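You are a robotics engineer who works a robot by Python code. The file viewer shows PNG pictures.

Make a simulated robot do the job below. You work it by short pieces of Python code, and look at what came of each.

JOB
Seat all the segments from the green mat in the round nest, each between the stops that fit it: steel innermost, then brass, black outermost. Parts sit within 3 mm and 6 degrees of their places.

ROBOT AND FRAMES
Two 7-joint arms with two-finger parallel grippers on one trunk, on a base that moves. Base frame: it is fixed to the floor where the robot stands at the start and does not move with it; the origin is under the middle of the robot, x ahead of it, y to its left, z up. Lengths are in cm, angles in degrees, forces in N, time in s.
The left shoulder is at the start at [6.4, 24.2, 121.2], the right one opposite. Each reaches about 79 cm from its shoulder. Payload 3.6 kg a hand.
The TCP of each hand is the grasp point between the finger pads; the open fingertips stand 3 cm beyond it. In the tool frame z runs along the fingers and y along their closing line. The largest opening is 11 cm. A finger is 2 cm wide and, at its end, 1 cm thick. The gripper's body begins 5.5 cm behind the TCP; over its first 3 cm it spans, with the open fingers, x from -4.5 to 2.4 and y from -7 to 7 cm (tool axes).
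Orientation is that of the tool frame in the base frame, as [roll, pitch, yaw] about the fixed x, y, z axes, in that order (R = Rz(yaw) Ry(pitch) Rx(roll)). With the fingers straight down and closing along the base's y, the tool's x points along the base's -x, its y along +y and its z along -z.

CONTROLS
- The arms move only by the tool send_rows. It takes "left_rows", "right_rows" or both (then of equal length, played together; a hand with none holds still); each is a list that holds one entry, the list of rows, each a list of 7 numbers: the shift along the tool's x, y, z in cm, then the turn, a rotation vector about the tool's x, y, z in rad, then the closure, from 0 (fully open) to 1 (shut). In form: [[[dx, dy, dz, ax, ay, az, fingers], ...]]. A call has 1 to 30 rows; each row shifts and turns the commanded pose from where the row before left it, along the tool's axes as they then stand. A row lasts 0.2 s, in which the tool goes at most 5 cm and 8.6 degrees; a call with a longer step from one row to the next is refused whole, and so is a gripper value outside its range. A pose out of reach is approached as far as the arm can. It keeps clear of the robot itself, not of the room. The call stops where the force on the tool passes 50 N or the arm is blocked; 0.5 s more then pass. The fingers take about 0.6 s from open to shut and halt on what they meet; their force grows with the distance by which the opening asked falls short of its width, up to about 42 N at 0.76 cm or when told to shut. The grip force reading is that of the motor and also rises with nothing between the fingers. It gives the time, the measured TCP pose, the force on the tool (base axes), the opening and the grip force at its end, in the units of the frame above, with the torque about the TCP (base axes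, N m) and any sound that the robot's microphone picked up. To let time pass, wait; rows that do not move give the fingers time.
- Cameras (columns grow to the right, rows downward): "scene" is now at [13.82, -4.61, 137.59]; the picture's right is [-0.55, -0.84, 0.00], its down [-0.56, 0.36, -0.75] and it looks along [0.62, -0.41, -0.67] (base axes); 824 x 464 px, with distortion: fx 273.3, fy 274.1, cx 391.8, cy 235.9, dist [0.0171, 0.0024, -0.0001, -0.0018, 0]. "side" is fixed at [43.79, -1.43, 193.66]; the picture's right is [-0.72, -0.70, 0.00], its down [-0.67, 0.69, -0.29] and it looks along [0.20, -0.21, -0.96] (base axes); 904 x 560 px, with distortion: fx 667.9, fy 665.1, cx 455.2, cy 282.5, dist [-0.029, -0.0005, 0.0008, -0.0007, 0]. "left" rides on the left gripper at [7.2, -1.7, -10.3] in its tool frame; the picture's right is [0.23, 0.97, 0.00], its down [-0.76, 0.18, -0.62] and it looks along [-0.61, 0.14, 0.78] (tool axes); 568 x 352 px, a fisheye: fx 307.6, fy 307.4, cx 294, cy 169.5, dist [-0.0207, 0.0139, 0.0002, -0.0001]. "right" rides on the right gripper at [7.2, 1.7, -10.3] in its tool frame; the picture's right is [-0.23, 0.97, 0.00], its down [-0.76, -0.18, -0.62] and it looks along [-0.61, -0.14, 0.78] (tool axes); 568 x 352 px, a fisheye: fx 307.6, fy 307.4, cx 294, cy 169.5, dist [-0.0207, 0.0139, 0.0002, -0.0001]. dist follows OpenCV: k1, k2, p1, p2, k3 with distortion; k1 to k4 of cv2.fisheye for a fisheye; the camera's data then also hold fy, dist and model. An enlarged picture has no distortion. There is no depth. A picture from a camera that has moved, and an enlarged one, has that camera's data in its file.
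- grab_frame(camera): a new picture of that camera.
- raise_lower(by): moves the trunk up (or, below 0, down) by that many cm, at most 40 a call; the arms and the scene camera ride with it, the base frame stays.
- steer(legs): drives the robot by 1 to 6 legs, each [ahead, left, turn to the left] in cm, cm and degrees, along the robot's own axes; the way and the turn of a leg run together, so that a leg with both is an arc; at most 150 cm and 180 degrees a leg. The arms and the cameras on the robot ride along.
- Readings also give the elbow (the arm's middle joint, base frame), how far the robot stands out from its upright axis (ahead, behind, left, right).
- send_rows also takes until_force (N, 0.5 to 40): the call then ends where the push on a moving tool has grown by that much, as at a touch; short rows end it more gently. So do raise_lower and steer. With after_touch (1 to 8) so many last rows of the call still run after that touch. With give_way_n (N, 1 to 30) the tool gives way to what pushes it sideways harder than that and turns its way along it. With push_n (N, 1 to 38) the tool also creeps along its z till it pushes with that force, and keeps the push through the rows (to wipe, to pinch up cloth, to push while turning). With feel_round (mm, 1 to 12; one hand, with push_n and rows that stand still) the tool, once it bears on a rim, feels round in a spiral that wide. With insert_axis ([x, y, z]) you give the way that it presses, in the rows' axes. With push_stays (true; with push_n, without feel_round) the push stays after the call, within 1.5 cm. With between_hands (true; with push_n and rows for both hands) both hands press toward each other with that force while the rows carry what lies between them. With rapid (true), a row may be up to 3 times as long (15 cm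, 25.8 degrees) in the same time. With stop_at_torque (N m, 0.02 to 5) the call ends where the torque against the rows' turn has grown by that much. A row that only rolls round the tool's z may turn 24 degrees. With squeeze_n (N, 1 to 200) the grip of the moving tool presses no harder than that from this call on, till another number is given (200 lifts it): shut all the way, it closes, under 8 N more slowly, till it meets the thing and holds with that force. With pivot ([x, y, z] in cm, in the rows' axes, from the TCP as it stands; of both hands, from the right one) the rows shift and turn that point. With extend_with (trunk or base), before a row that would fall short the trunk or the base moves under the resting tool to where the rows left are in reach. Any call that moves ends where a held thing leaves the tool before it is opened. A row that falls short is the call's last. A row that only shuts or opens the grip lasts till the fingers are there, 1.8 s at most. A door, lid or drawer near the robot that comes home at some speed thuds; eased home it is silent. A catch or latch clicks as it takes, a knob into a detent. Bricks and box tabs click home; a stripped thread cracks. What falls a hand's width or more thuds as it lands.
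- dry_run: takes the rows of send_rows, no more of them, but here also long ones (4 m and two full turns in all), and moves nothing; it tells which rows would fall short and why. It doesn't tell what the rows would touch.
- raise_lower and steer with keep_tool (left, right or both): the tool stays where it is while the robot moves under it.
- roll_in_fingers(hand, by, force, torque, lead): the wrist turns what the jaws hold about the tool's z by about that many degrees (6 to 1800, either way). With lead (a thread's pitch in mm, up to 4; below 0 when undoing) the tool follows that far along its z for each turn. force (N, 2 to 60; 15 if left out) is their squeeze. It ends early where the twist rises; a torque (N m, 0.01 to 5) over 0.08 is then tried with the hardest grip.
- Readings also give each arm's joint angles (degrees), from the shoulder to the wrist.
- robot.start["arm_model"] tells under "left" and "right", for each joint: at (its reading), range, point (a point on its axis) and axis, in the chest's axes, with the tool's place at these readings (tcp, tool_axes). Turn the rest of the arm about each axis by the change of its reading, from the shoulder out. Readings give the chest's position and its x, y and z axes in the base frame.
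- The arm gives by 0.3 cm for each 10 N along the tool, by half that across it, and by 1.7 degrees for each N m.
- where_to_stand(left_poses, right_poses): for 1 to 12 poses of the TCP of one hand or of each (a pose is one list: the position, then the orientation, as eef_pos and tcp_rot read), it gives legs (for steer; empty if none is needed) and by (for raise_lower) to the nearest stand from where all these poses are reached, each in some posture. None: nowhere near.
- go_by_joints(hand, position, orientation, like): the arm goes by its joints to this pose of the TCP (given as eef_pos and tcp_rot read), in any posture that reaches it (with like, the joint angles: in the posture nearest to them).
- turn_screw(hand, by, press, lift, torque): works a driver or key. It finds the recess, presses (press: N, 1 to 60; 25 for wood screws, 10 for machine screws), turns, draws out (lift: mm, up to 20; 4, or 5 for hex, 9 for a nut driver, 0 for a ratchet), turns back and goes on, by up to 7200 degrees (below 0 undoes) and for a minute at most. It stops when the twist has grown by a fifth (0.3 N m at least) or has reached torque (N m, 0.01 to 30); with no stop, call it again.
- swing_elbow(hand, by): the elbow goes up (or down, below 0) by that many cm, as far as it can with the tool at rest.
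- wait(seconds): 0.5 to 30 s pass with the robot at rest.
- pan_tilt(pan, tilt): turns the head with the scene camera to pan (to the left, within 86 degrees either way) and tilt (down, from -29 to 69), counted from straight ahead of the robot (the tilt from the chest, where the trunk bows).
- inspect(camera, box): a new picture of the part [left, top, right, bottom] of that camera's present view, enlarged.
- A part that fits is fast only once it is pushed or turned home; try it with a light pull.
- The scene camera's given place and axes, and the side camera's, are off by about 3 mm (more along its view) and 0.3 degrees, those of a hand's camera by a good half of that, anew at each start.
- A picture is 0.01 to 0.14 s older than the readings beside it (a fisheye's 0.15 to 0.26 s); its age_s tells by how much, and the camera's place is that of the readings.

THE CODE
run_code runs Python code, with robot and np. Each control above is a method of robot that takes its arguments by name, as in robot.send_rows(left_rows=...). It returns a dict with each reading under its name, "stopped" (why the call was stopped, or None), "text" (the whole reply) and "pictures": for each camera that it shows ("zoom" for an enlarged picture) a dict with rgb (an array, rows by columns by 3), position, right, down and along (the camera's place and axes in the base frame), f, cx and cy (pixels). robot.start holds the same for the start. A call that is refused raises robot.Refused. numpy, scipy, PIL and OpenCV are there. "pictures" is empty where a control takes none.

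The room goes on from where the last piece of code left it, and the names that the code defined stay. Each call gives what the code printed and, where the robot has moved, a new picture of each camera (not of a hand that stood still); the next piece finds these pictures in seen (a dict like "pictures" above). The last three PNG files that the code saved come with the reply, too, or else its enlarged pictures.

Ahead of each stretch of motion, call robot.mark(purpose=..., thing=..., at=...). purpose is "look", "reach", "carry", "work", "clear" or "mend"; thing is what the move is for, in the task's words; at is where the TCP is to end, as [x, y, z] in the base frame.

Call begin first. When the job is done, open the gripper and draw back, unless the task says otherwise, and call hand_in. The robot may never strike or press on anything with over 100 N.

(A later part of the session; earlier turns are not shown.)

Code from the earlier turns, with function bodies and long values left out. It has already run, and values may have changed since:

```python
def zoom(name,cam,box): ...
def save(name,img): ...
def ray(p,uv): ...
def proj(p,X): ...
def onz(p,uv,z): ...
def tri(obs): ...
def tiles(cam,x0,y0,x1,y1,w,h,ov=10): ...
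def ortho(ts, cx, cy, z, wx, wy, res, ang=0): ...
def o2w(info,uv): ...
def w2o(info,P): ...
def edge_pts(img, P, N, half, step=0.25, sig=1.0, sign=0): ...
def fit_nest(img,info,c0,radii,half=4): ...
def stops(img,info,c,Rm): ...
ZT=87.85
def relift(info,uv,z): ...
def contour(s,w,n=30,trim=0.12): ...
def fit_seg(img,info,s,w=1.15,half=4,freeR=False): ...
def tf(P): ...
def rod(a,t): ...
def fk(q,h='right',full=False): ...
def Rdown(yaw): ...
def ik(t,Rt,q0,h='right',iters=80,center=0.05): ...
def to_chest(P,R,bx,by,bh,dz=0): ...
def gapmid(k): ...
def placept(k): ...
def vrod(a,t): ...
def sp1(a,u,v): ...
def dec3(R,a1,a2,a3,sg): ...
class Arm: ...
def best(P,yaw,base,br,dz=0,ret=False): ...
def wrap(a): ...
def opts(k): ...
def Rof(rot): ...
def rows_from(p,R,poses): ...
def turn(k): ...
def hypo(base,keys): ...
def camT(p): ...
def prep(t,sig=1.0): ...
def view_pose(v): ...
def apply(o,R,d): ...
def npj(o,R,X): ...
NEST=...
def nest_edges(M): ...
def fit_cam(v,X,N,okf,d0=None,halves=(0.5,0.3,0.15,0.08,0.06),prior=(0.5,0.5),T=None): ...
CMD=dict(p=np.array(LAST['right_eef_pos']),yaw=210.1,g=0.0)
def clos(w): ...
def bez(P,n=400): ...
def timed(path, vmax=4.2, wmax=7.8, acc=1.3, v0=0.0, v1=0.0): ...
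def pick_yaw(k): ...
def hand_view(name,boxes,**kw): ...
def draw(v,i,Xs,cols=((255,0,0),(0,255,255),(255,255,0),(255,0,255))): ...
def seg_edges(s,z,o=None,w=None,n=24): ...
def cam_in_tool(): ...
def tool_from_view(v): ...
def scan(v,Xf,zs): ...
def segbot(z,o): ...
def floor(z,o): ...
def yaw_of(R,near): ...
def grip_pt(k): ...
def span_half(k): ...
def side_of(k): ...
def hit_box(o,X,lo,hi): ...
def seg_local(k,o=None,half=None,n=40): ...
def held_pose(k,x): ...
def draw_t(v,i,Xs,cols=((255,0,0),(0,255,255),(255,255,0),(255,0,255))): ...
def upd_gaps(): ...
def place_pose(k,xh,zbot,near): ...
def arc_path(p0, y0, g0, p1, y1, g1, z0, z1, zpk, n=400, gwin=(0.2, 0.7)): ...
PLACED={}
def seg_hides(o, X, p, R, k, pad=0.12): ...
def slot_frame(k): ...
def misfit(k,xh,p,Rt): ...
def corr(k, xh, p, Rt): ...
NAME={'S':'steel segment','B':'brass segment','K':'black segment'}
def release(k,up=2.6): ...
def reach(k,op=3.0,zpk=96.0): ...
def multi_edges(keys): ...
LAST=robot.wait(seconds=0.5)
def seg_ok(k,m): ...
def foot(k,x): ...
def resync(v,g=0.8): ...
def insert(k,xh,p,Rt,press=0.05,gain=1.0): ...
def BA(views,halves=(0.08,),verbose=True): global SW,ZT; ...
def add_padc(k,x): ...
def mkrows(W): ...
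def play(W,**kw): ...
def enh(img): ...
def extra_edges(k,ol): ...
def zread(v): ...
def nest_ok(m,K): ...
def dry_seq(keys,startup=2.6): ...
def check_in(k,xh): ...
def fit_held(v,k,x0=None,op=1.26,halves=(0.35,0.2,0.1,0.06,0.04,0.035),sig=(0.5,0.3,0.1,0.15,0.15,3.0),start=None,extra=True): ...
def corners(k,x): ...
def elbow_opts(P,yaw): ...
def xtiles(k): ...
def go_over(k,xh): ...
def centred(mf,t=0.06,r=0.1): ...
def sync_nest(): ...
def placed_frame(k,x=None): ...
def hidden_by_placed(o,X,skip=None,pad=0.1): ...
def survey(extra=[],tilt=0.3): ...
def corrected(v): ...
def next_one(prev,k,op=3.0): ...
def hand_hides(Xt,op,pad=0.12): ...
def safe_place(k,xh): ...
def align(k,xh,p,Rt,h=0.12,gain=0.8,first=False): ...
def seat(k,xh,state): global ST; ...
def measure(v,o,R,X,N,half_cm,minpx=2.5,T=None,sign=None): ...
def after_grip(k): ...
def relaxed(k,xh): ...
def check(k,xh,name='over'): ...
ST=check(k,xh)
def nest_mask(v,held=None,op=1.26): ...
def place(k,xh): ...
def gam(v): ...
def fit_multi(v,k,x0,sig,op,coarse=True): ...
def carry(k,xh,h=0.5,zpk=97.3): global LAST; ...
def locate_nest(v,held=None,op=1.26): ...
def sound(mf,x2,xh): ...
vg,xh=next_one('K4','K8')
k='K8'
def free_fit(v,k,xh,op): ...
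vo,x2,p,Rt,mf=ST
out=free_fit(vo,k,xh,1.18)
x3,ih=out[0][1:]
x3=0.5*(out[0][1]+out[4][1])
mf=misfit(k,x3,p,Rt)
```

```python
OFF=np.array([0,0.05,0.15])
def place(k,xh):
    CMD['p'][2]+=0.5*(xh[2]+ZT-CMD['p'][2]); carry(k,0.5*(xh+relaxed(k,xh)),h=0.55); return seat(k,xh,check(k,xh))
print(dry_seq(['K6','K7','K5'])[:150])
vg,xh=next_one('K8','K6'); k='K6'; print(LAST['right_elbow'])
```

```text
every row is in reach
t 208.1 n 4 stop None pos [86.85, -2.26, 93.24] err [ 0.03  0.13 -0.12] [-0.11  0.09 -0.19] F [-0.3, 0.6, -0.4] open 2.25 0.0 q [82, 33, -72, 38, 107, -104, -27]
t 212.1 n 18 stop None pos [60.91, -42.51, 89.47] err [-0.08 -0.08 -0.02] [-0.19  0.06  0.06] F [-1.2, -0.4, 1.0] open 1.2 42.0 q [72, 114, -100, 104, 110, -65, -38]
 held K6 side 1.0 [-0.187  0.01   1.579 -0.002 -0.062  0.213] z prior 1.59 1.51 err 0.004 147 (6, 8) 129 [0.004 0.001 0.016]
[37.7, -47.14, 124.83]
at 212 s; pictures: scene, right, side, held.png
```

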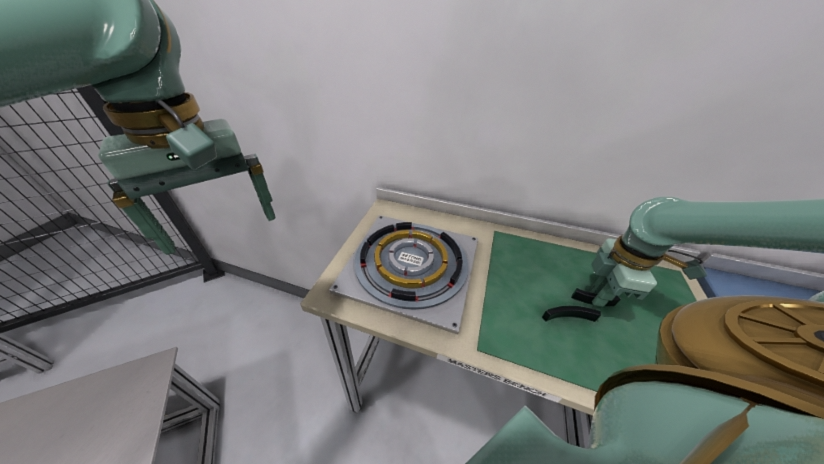

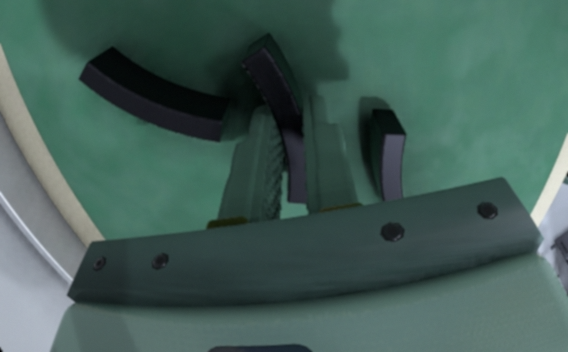

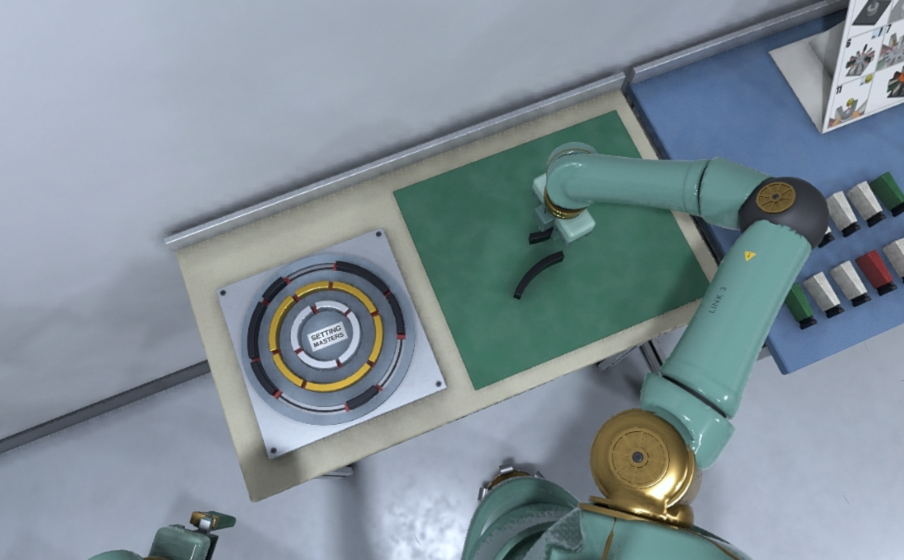

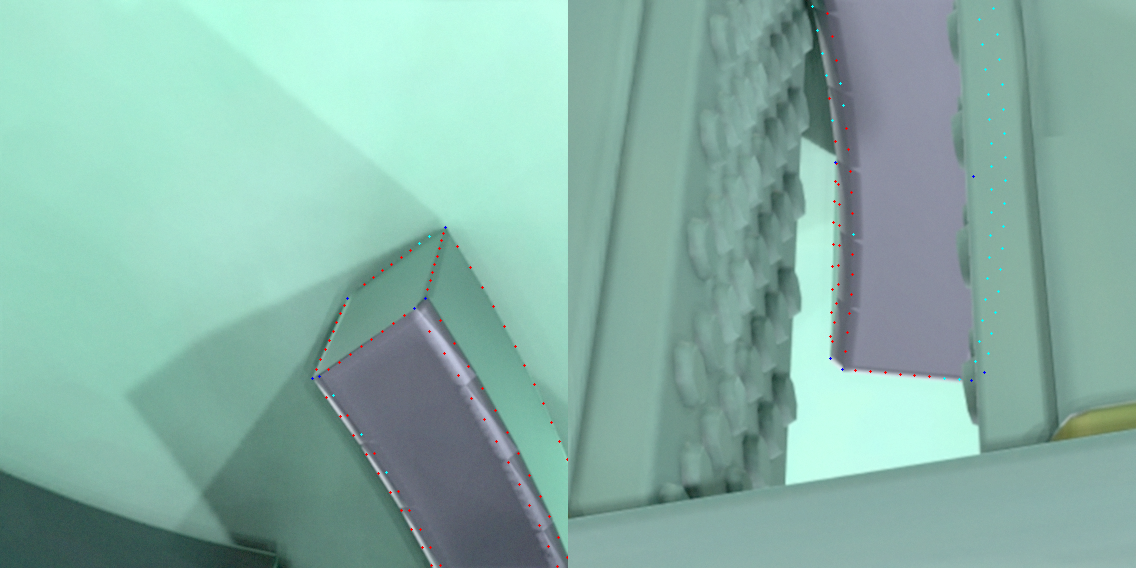

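```python
mi=safe_place(k,xh)
```

```text
t 216.0 n 19 stop None pos [63.94, -7.73, 91.8] err [ 0.06  0.   -0.08] [ 0.02  0.22 -0.21] F [-0.1, -0.2, -1.2] open 1.2 42.0 q [68, 70, -76, 119, 106, -100, -3]
 nest fit 109 0.0046 vis-cmd [ 0.003  0.029 -0.106] [ 0.03  0.15 -0.19] vis-read [-0.06  0.03 -0.03]
 held change [ 0.004  0.003 -0.018 -0.111  0.181  0.326] 0.0032 145 (7, 8) [140, 140] [0.    0.    0.027]
 misfit d [ 0.004 -0.022] ang -0.52 tilt [-0.24 -0.04] above floor 1.26 worst 0.034
correct [ 0.014 -0.018] 0.52 drop 1.26
t 217.8 n 8 stop None pos [63.89, -7.52, 90.41] err [ 0.01  0.22 -0.06] [-0.13  0.05  0.08] F [0.0, -0.1, 0.9] open 1.2 41.7 q [67, 69, -76, 118, 104, -98, -4]
 mean F [0.35, 0.38, 1.11]
 IN: nest fit 97 vis-cmd [0.079 0.075 0.022] [-0.08  0.13  0.09] d [-0.082 -0.02 ] ang -0.03 above floor -0.02 worst 0.082
[55.39, -34.39, 114.74]
at 218 s; pictures: scene, right, side, chk_over.png, chk_in.png
```

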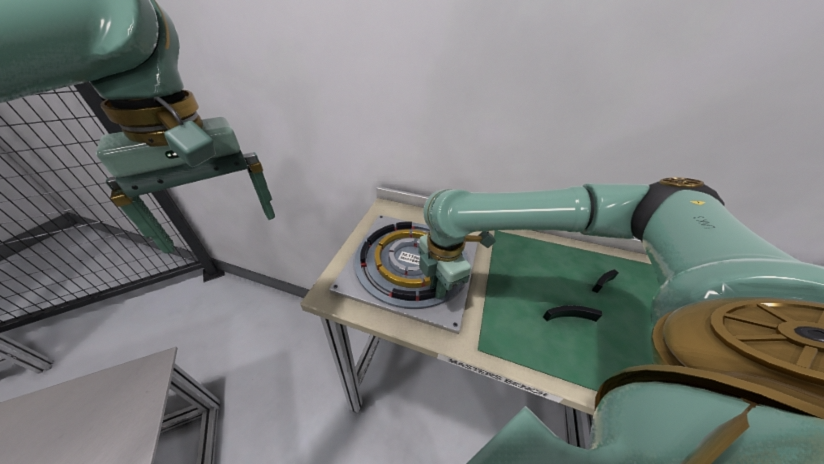

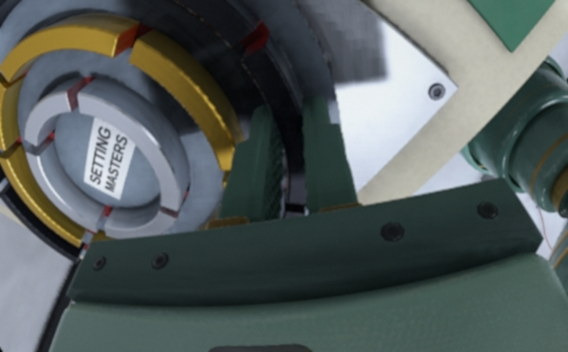

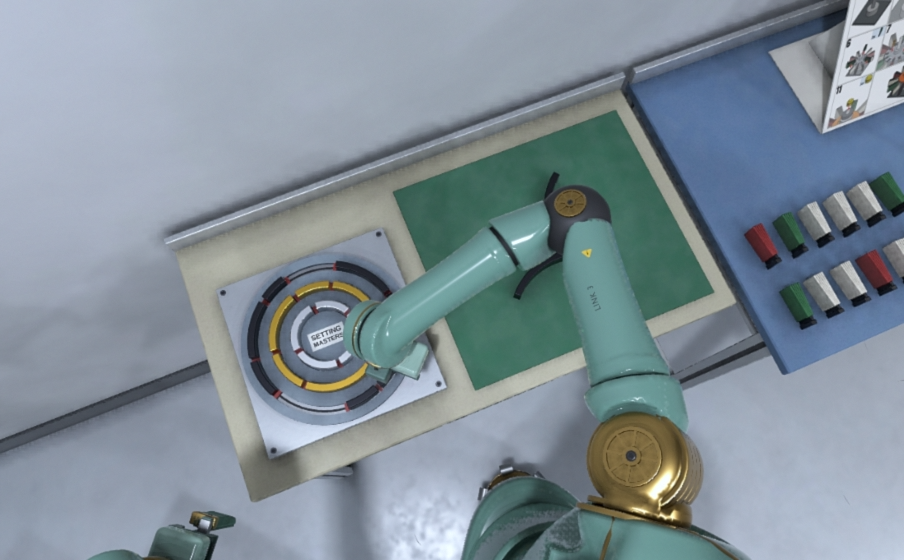

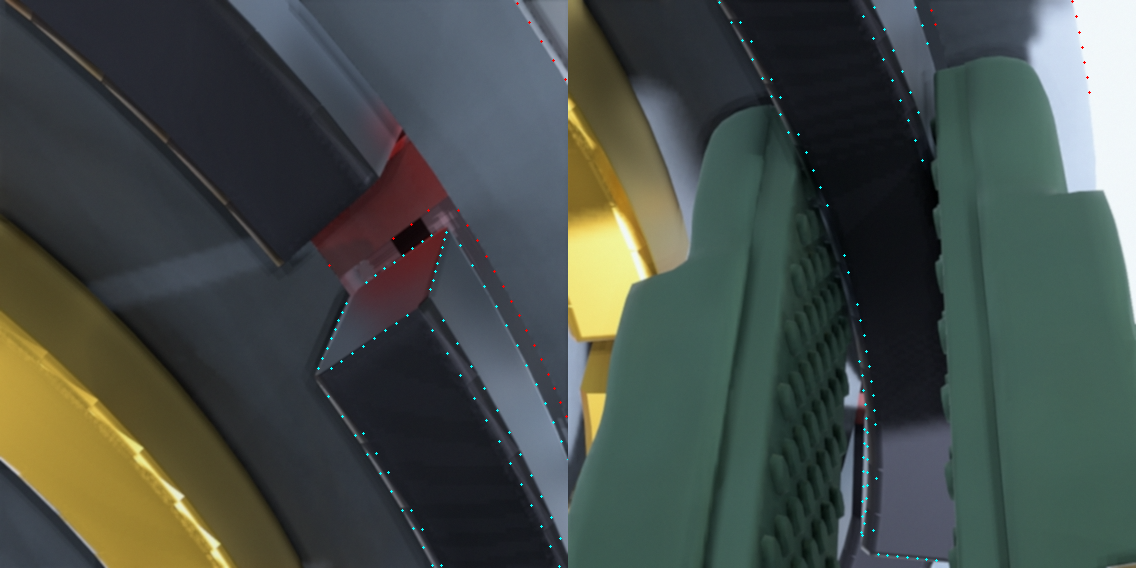

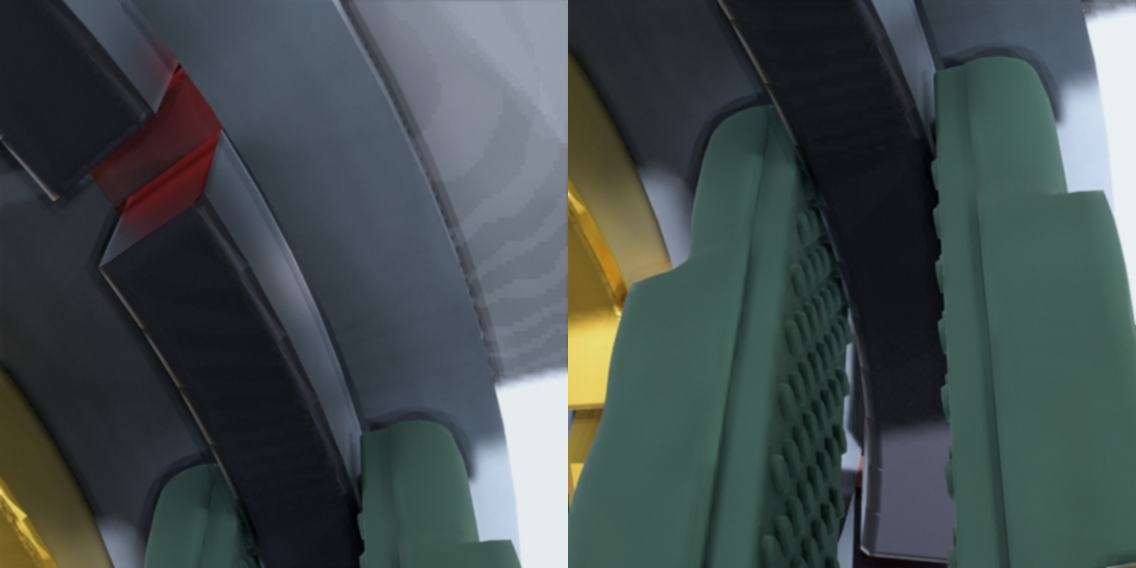

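```python
vg,xh=next_one('K6','K7'); k='K7'; print(LAST['right_elbow'])
```

```text
t 219.2 n 4 stop None pos [63.9, -7.7, 92.9] err [ 0.02  0.04 -0.17] [-0.13  0.05  0.08] F [0.2, 0.9, 0.5] open 2.3 0.0 q [70, 70, -75, 120, 108, -102, -2]
t 223.2 n 17 stop None pos [66.07, -47.18, 89.54] err [-0.03 -0.03  0.05] [-0.19  0.12 -0.21] F [1.0, -0.1, 0.8] open 1.18 42.5 q [68, 107, -96, 85, 121, -67, -98]
numpy/_core/fromnumeric.py:3860: RuntimeWarning: Mean of empty slice.
  return _methods._mean(a, axis=axis, dtype=dtype,
numpy/_core/_methods.py:144: RuntimeWarning: invalid value encountered in scalar divide
  ret = ret.dtype.type(ret / rcount)
 held K7 side -1.0 [-0.098 -0.029  1.634  0.848 -0.141 -0.215] z prior 1.63 1.67 err 0.003 101 (8, 0) 92 [0.003 0.002 0.012]
[41.18, -45.94, 123.3]
at 223 s; pictures: scene, right, side, held.png
```

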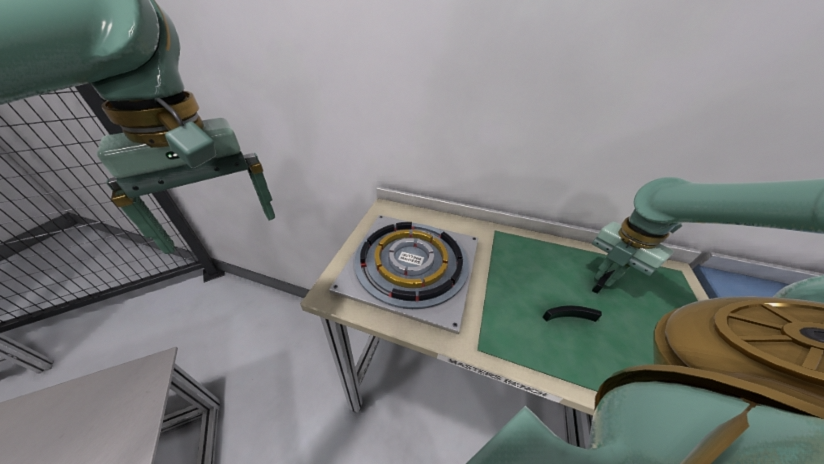

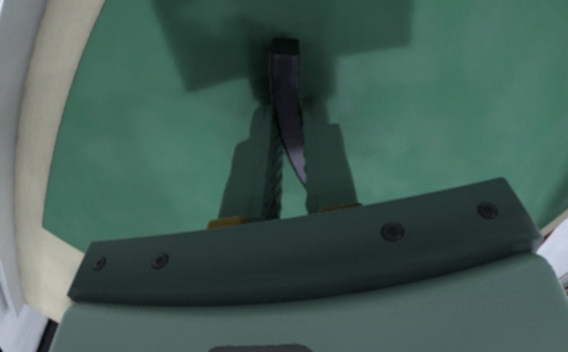

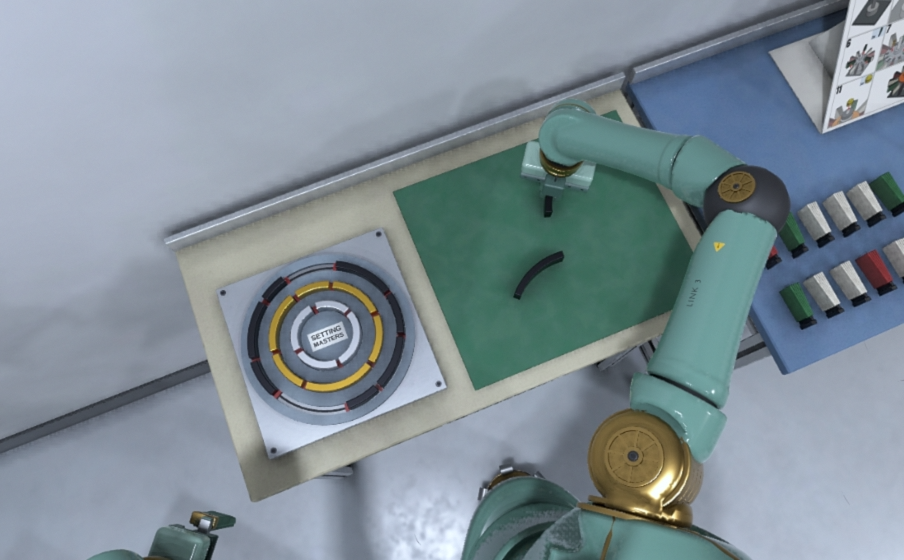

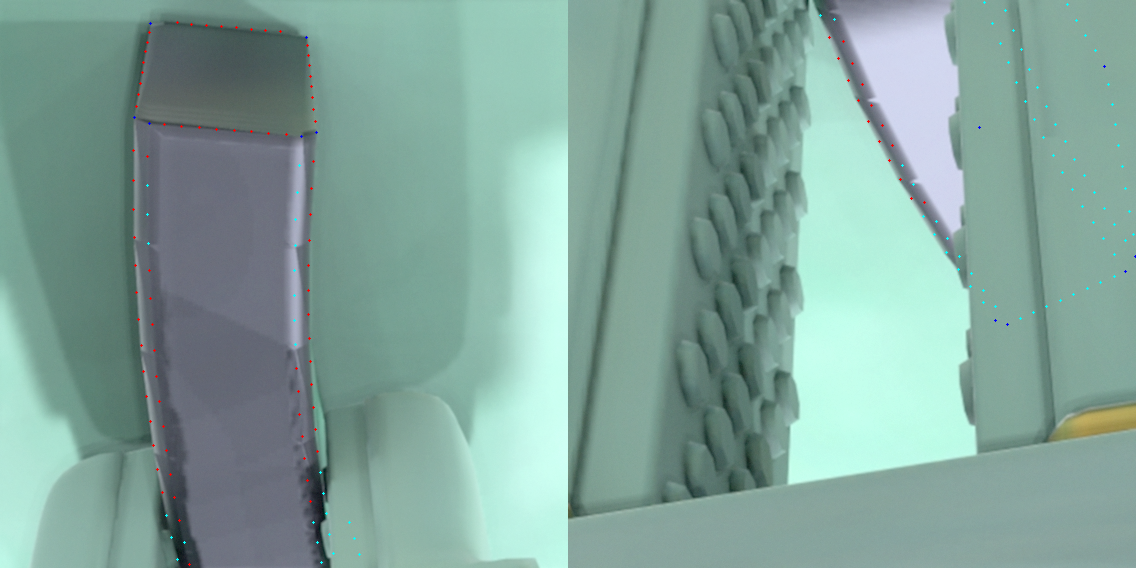

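```python
def sound(mf,x2,xh):
    ih=mf['ih']; return mf['nn']>75 and ih['score']>50 and ih['spread'][0]<0.04 and ih['spread'][2]<0.5 and abs(x2-xh)[0]<0.05 and abs(x2-xh)[1]<0.1 and mf['worst']<0.4 and mf['above']>0.8 and sum(ih['nend'])>=5
mi=safe_place(k,xh)
```

```text
t 227.5 n 21 stop None pos [85.4, -8.81, 91.98] err [0.03 0.03 0.05] [ 0.09 -0.05  0.22] F [1.3, -0.3, -2.2] open 1.18 42.0 q [76, 47, -70, 55, 108, -103, 7]
 nest fit 176 0.003 vis-cmd [-0.113 -0.117 -0.024] [ 0.16 -0.11  0.26] vis-read [-0.15 -0.15 -0.07]
 held change [ 0.004 -0.01  -0.005 -0.292  0.078  0.051] 0.0033 98 (8, 0) [86, 85] [0.003 0.008 0.184]
 misfit d [-0.011 -0.143] ang 0.20 tilt [-0.58 -0.26] above floor 1.33 worst 0.143
align [0.078 0.12 ] step [0.027 0.068] -0.2 down 0.41
t 228.4 n 4 stop None pos [85.41, -8.82, 91.5] err [ 0.02 -0.04 -0.02] [ 0.09 -0.05 -0.2 ] F [0.7, -0.5, -2.7] open 1.18 42.0 q [76, 46, -70, 54, 108, -102, 7]
 nest fit 170 0.0033 vis-cmd [-0.077 -0.053  0.05 ] [ 0.15 -0.03 -0.14] vis-read [-0.09 -0.01  0.07]
 held change [ 0.001 -0.003 -0.003 -0.001  0.028  0.058] 0.0028 96 (8, 0) [89] [0.003 0.012 0.26 ]
 misfit d [-0.02  -0.004] ang -0.42 tilt [-0.51 -0.18] above floor 1.00 worst 0.045
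correct [ 0.02  -0.007] 0.42 drop 1.0
t 230.0 n 7 stop None pos [85.34, -8.71, 90.53] err [-0.06  0.07  0.16] [0.01 0.22 0.13] F [-1.2, 0.5, 4.0] open 1.18 42.2 q [76, 45, -70, 52, 107, -101, 5]
 mean F [-0.18, -0.18, 3.06]
 IN: nest fit 157 vis-cmd [-0.055 -0.025  0.216] [0.02 0.18 0.22] d [-0.017  0.018] ang 0.10 above floor 0.02 worst 0.023
[60.26, -23.13, 113.4]
at 230 s; pictures: scene, right, side, chk_over.png, chk_al.png, chk_in.png
```

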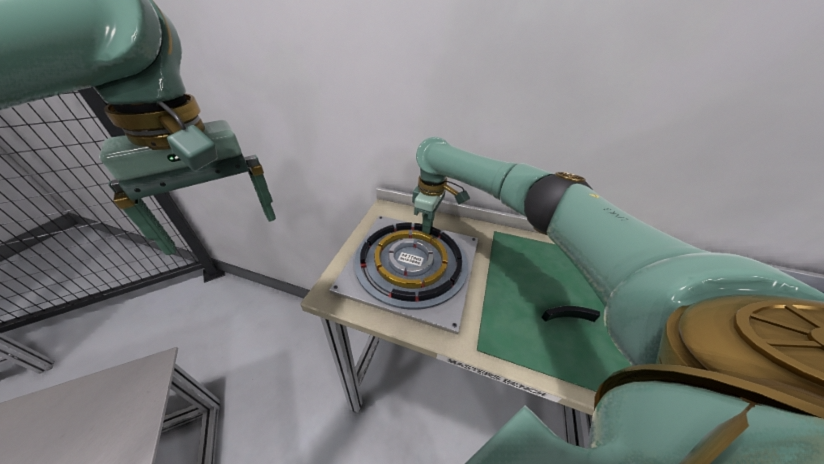

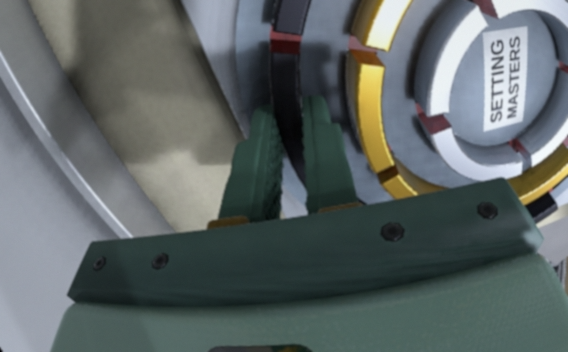

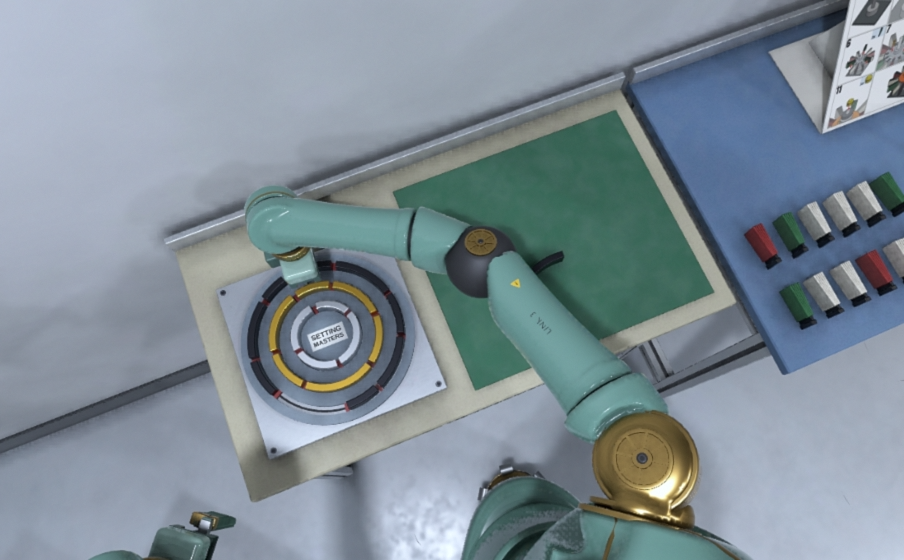

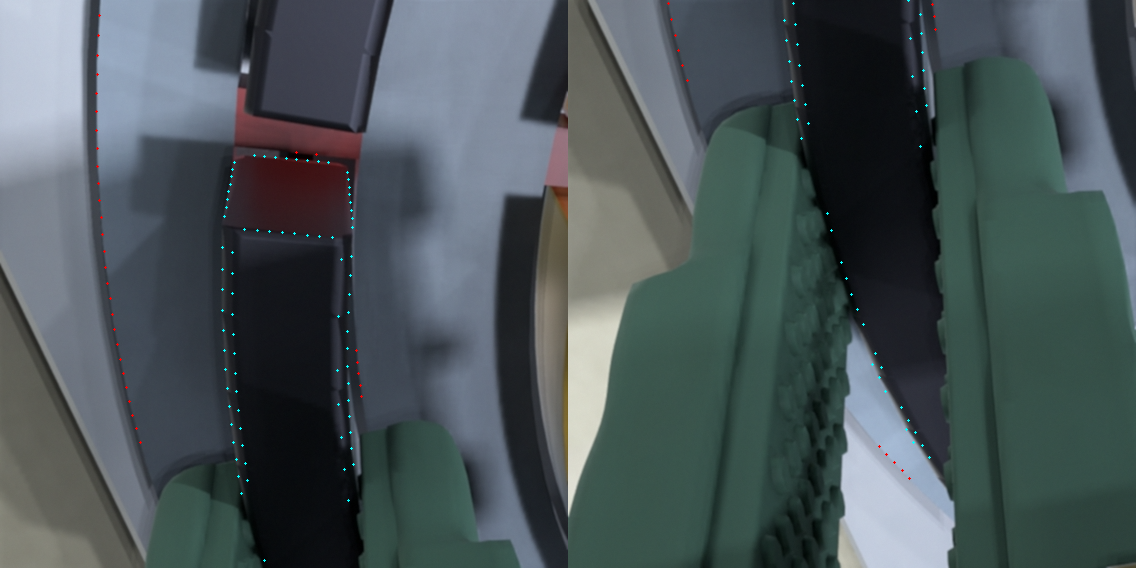

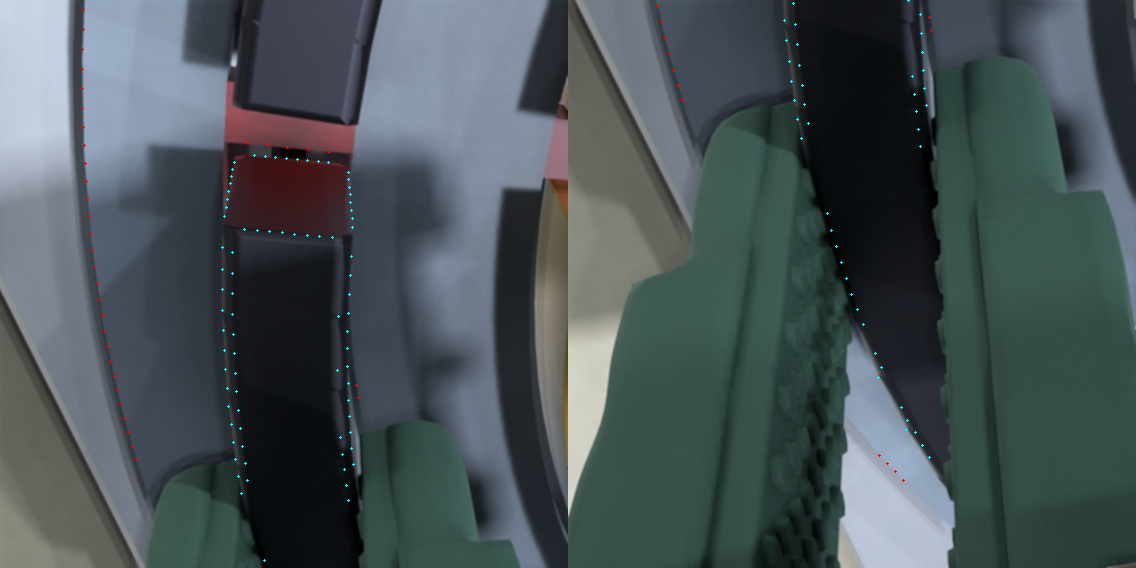

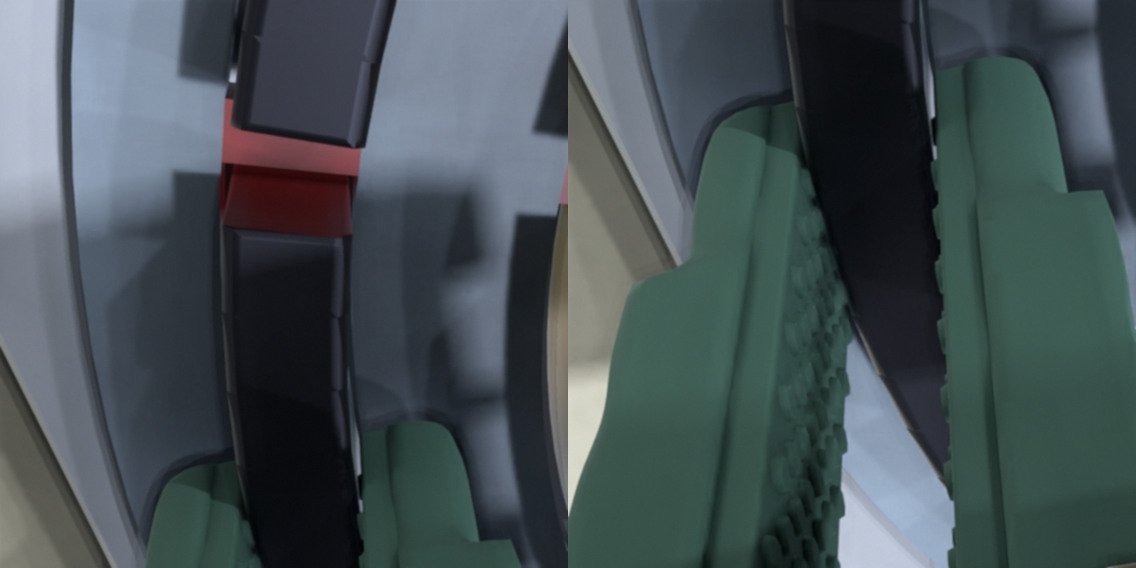

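```python
vg,xh=next_one('K7','K5'); k='K5'
print(xh)
```

```text
t 231.9 n 4 stop None pos [85.41, -8.83, 92.95] err [ 0.01 -0.05 -0.02] [0.05 0.09 0.13] F [0.7, -0.2, 0.7] open 2.28 0.0 q [78, 47, -70, 55, 109, -105, 8]
t 235.6 n 16 stop None pos [58.36, -34.91, 89.53] err [0.01 0.13 0.04] [-0.11 -0.09 -0.13] F [-0.6, 0.1, -0.7] open 1.21 41.5 q [63, 113, -94, 119, 100, -61, -32]
 held K5 side -1.0 [ 0.009 -0.042  1.524 -0.111  0.082  0.139] z prior 1.58 None err 0.0026 96 (8, 0) 89 [0.001 0.001 0.012]
[ 0.00880008 -0.04239935  1.5239593  -0.11107285  0.08158981  0.13859357]
at 236 s; pictures: scene, right, side, held.png
```

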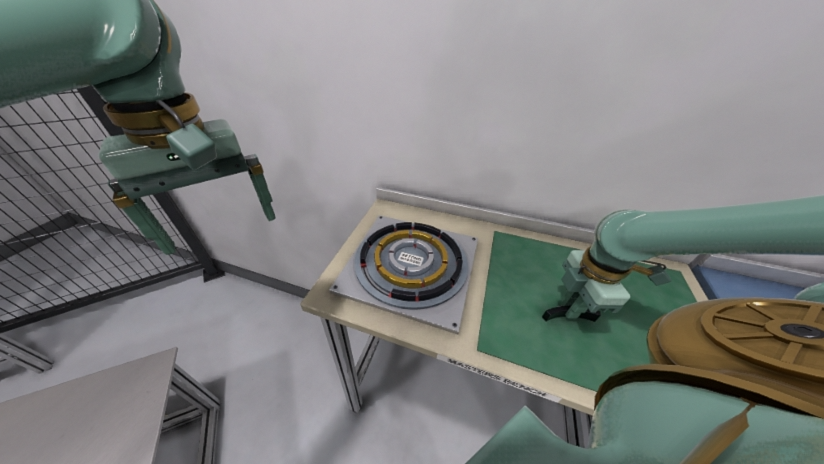

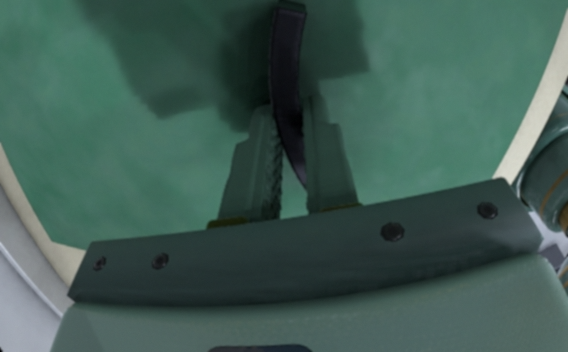

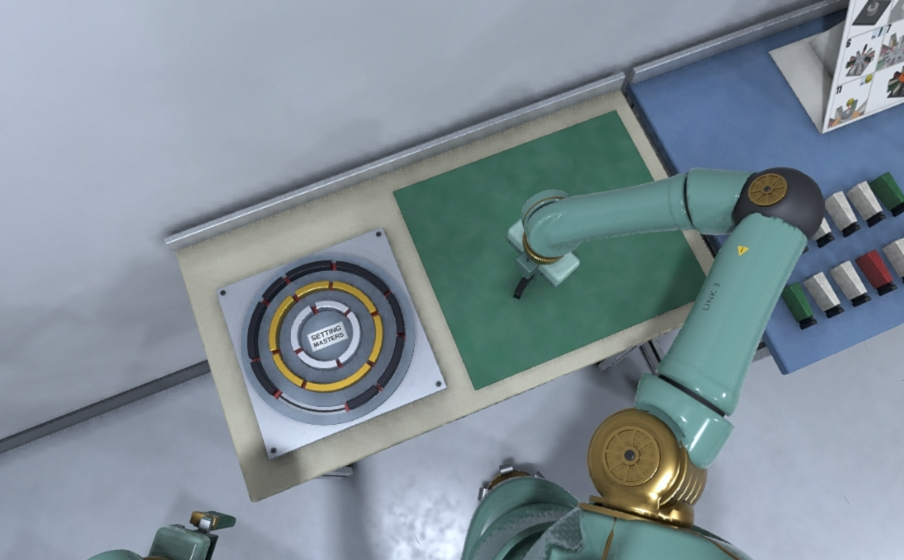

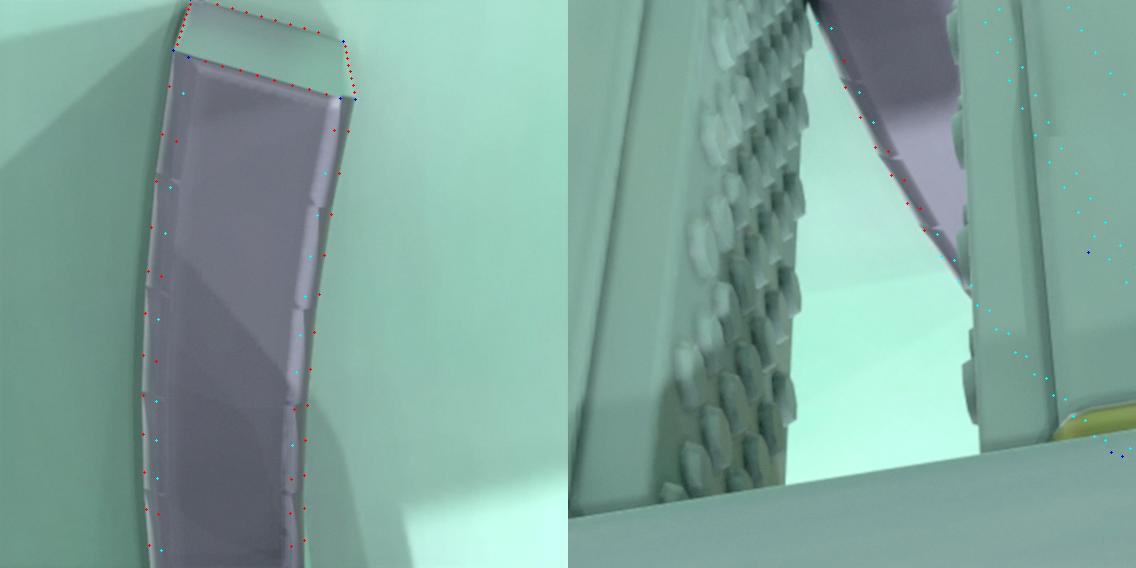

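```python
mi=safe_place(k,xh)
```

```text
t 241.1 n 27 stop None pos [68.27, 7.0, 91.88] err [0.04 0.1  0.06] [-0.22 -0.03 -0.02] F [-0.1, 0.2, -2.3] open 1.21 42.2 q [69, 40, -68, 93, 107, -115, -97]
 nest fit 103 0.0027 vis-cmd [ 0.185  0.106 -0.002] [-0.12 -0.01  0.16] vis-read [ 0.15  0.   -0.06]
 held change [-0.003  0.003 -0.     0.024  0.081  0.162] 0.0026 99 (8, 0) [91, 91] [0.    0.001 0.016]
 misfit d [-0.027 -0.213] ang -0.00 tilt [0.19 0.11] above floor 1.35 worst 0.213
align [-0.192 -0.097] step [-0.12  -0.049] 0.0 down 0.43
t 242.0 n 4 stop None pos [68.12, 6.94, 91.3] err [ 0.01  0.09 -0.09] [-0.22 -0.03 -0.02] F [-0.8, -0.7, -2.3] open 1.21 42.4 q [68, 40, -68, 94, 106, -115, -97]
 nest fit 103 0.0025 vis-cmd [0.079 0.115 0.016] [-0.1  -0.08  0.12] vis-read [0.07 0.02 0.11]
 held change [-0.002  0.     0.001  0.105  0.06  -0.023] 0.0033 101 (8, 0) [90] [0.001 0.002 0.023]
 misfit d [ 0.069 -0.009] ang -0.02 tilt [0.1  0.23] above floor 0.94 worst 0.069
correct [ 0.031 -0.062] 0.02 drop 0.94
t 243.6 n 7 stop None pos [68.1, 6.89, 90.59] err [-0.03  0.07  0.28] [-0.17 -0.11 -0.03] F [1.5, -0.1, 1.7] open 1.21 42.0 q [67, 40, -68, 93, 105, -114, -98]
 mean F [0.74, -0.25, 1.86]
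 IN: nest fit 100 vis-cmd [0.14  0.027 0.185] [-0.05 -0.07  0.12] d [-0.063 -0.009] ang -0.01 above floor 0.02 worst 0.063
[59.54, -20.85, 109.28]
at 244 s; pictures: scene, right, side, chk_over.png, chk_al.png, chk_in.png
```

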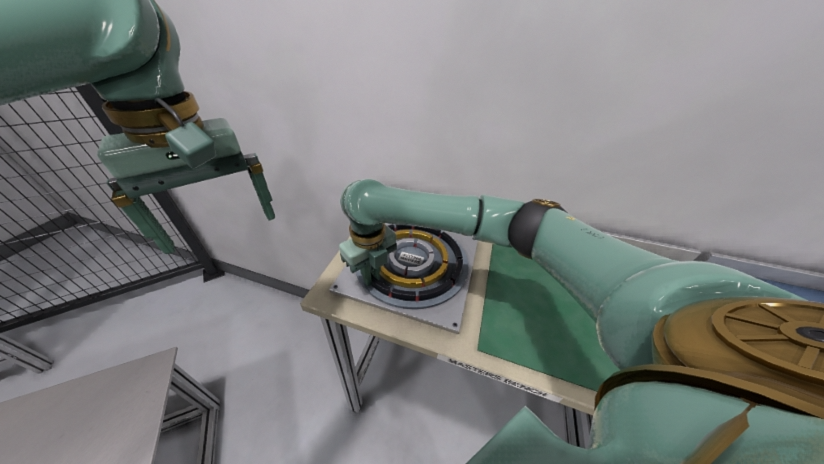

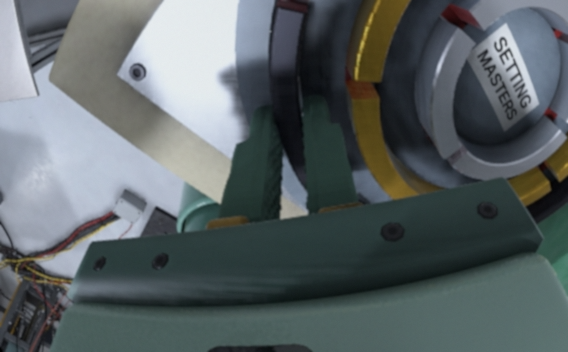

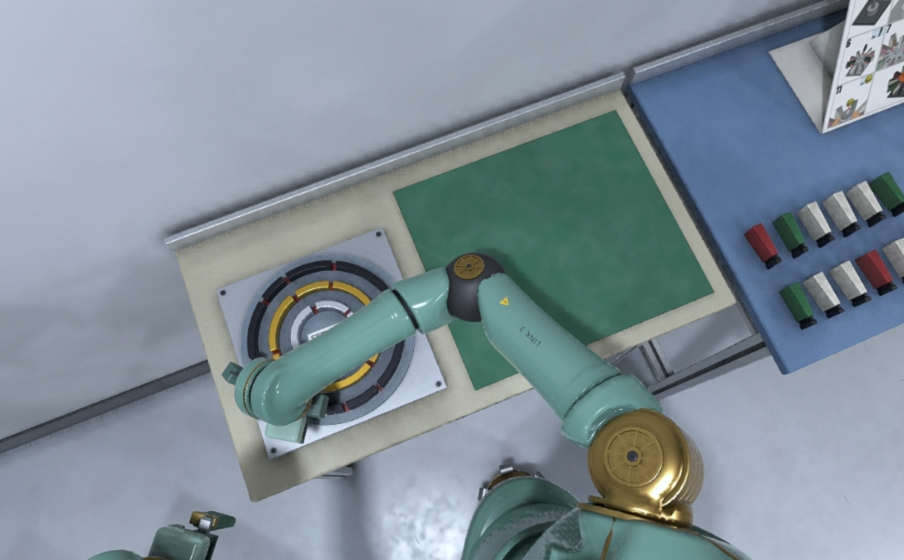

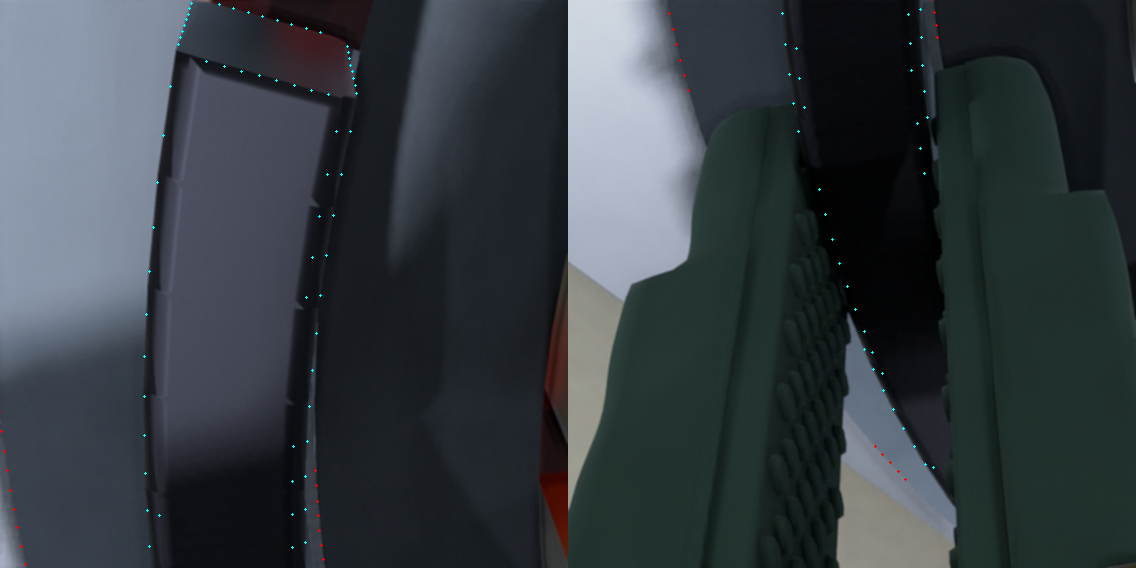

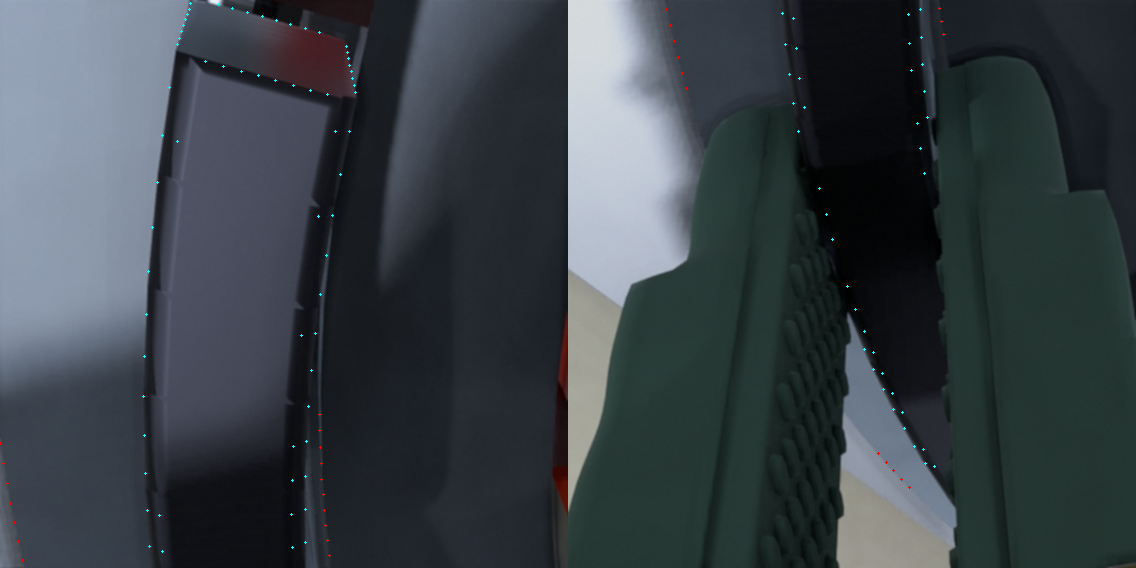

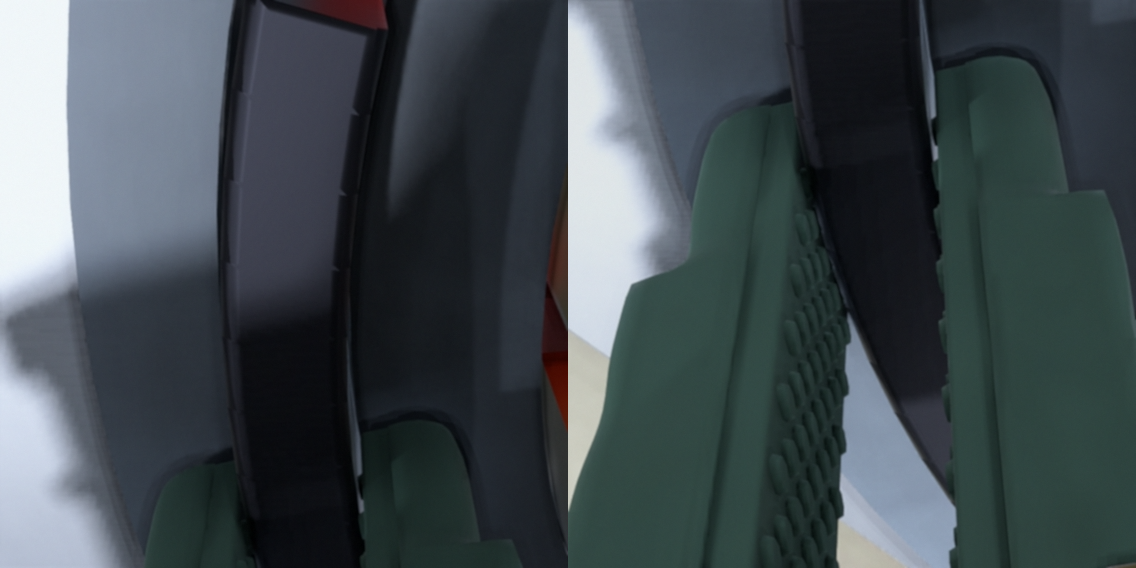

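```python
p=CMD['p'].copy(); y0=CMD['yaw']; g=clos(2.3)
end=np.array([59.,-22.,105.]); y1=345.
a=p+[0,0,2.6]
P=bez([a,a+[0,0,9.],[61.,-8.,105.],end]); n=len(P)
s=np.r_[0,np.cumsum(np.linalg.norm(np.diff(P,axis=0),axis=1))]; u=np.clip((s-3)/(s[-1]-3),0,1); u=u*u*(3-2*u)
ug=np.clip((s-2.5)/14,0,1)
path=np.c_[P,y0+(y1-y0)*u,g*(1-ug)]
W=np.r_[[[*p,y0,g],[*p[:2],p[2]+0.5,y0,g],[*p[:2],p[2]+1.4,y0,g],[*a,y0,g]],timed(path,v0=1.3)]
print(W.round(2))
robot.mark(purpose='clear',thing=NAME['K'],at=end.tolist())
r=play(W); PLACED['K5']=True
```

```text
[[ 6.8130e+01  6.8200e+00  9.0310e+01  3.9403e+02  7.9000e-01]
 [ 6.8130e+01  6.8200e+00  9.0810e+01  3.9403e+02  7.9000e-01]
 [ 6.8130e+01  6.8200e+00  9.1710e+01  3.9403e+02  7.9000e-01]
 [ 6.8130e+01  6.8200e+00  9.2910e+01  3.9403e+02  7.9000e-01]
 [ 6.8030e+01  6.6200e+00  9.4660e+01  3.9403e+02  7.9000e-01]
 [ 6.7500e+01  5.4500e+00  9.7240e+01  3.9365e+02  6.7000e-01]
 [ 6.6370e+01  2.8600e+00  9.9770e+01  3.9026e+02  4.5000e-01]
 [ 6.5070e+01 -3.6000e-01  1.0156e+02  3.8400e+02  2.3000e-01]
 [ 6.3890e+01 -3.4900e+00  1.0271e+02  3.7674e+02  3.0000e-02]
 [ 6.2860e+01 -6.4500e+00  1.0349e+02  3.6948e+02  0.0000e+00]
 [ 6.1890e+01 -9.4800e+00  1.0407e+02  3.6222e+02  0.0000e+00]
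 [ 6.0920e+01 -1.2860e+01  1.0453e+02  3.5496e+02  0.0000e+00]
 [ 6.0000e+01 -1.6580e+01  1.0484e+02  3.4880e+02  0.0000e+00]
 [ 5.9410e+01 -1.9480e+01  1.0497e+02  3.4587e+02  0.0000e+00]
 [ 5.9110e+01 -2.1290e+01  1.0500e+02  3.4507e+02  0.0000e+00]
 [ 5.9000e+01 -2.2000e+01  1.0500e+02  3.4500e+02  0.0000e+00]]
t 247.8 n 16 stop None pos [59.17, -21.74, 104.93] err [ 0.17  0.26 -0.07] [-0.19  0.05  0.  ] F [-0.2, 0.2, 0.1] open 10.98 0.2 q [83, 104, -71, 134, 132, -111, -68]
at 248 s; pictures: scene, right, side
```

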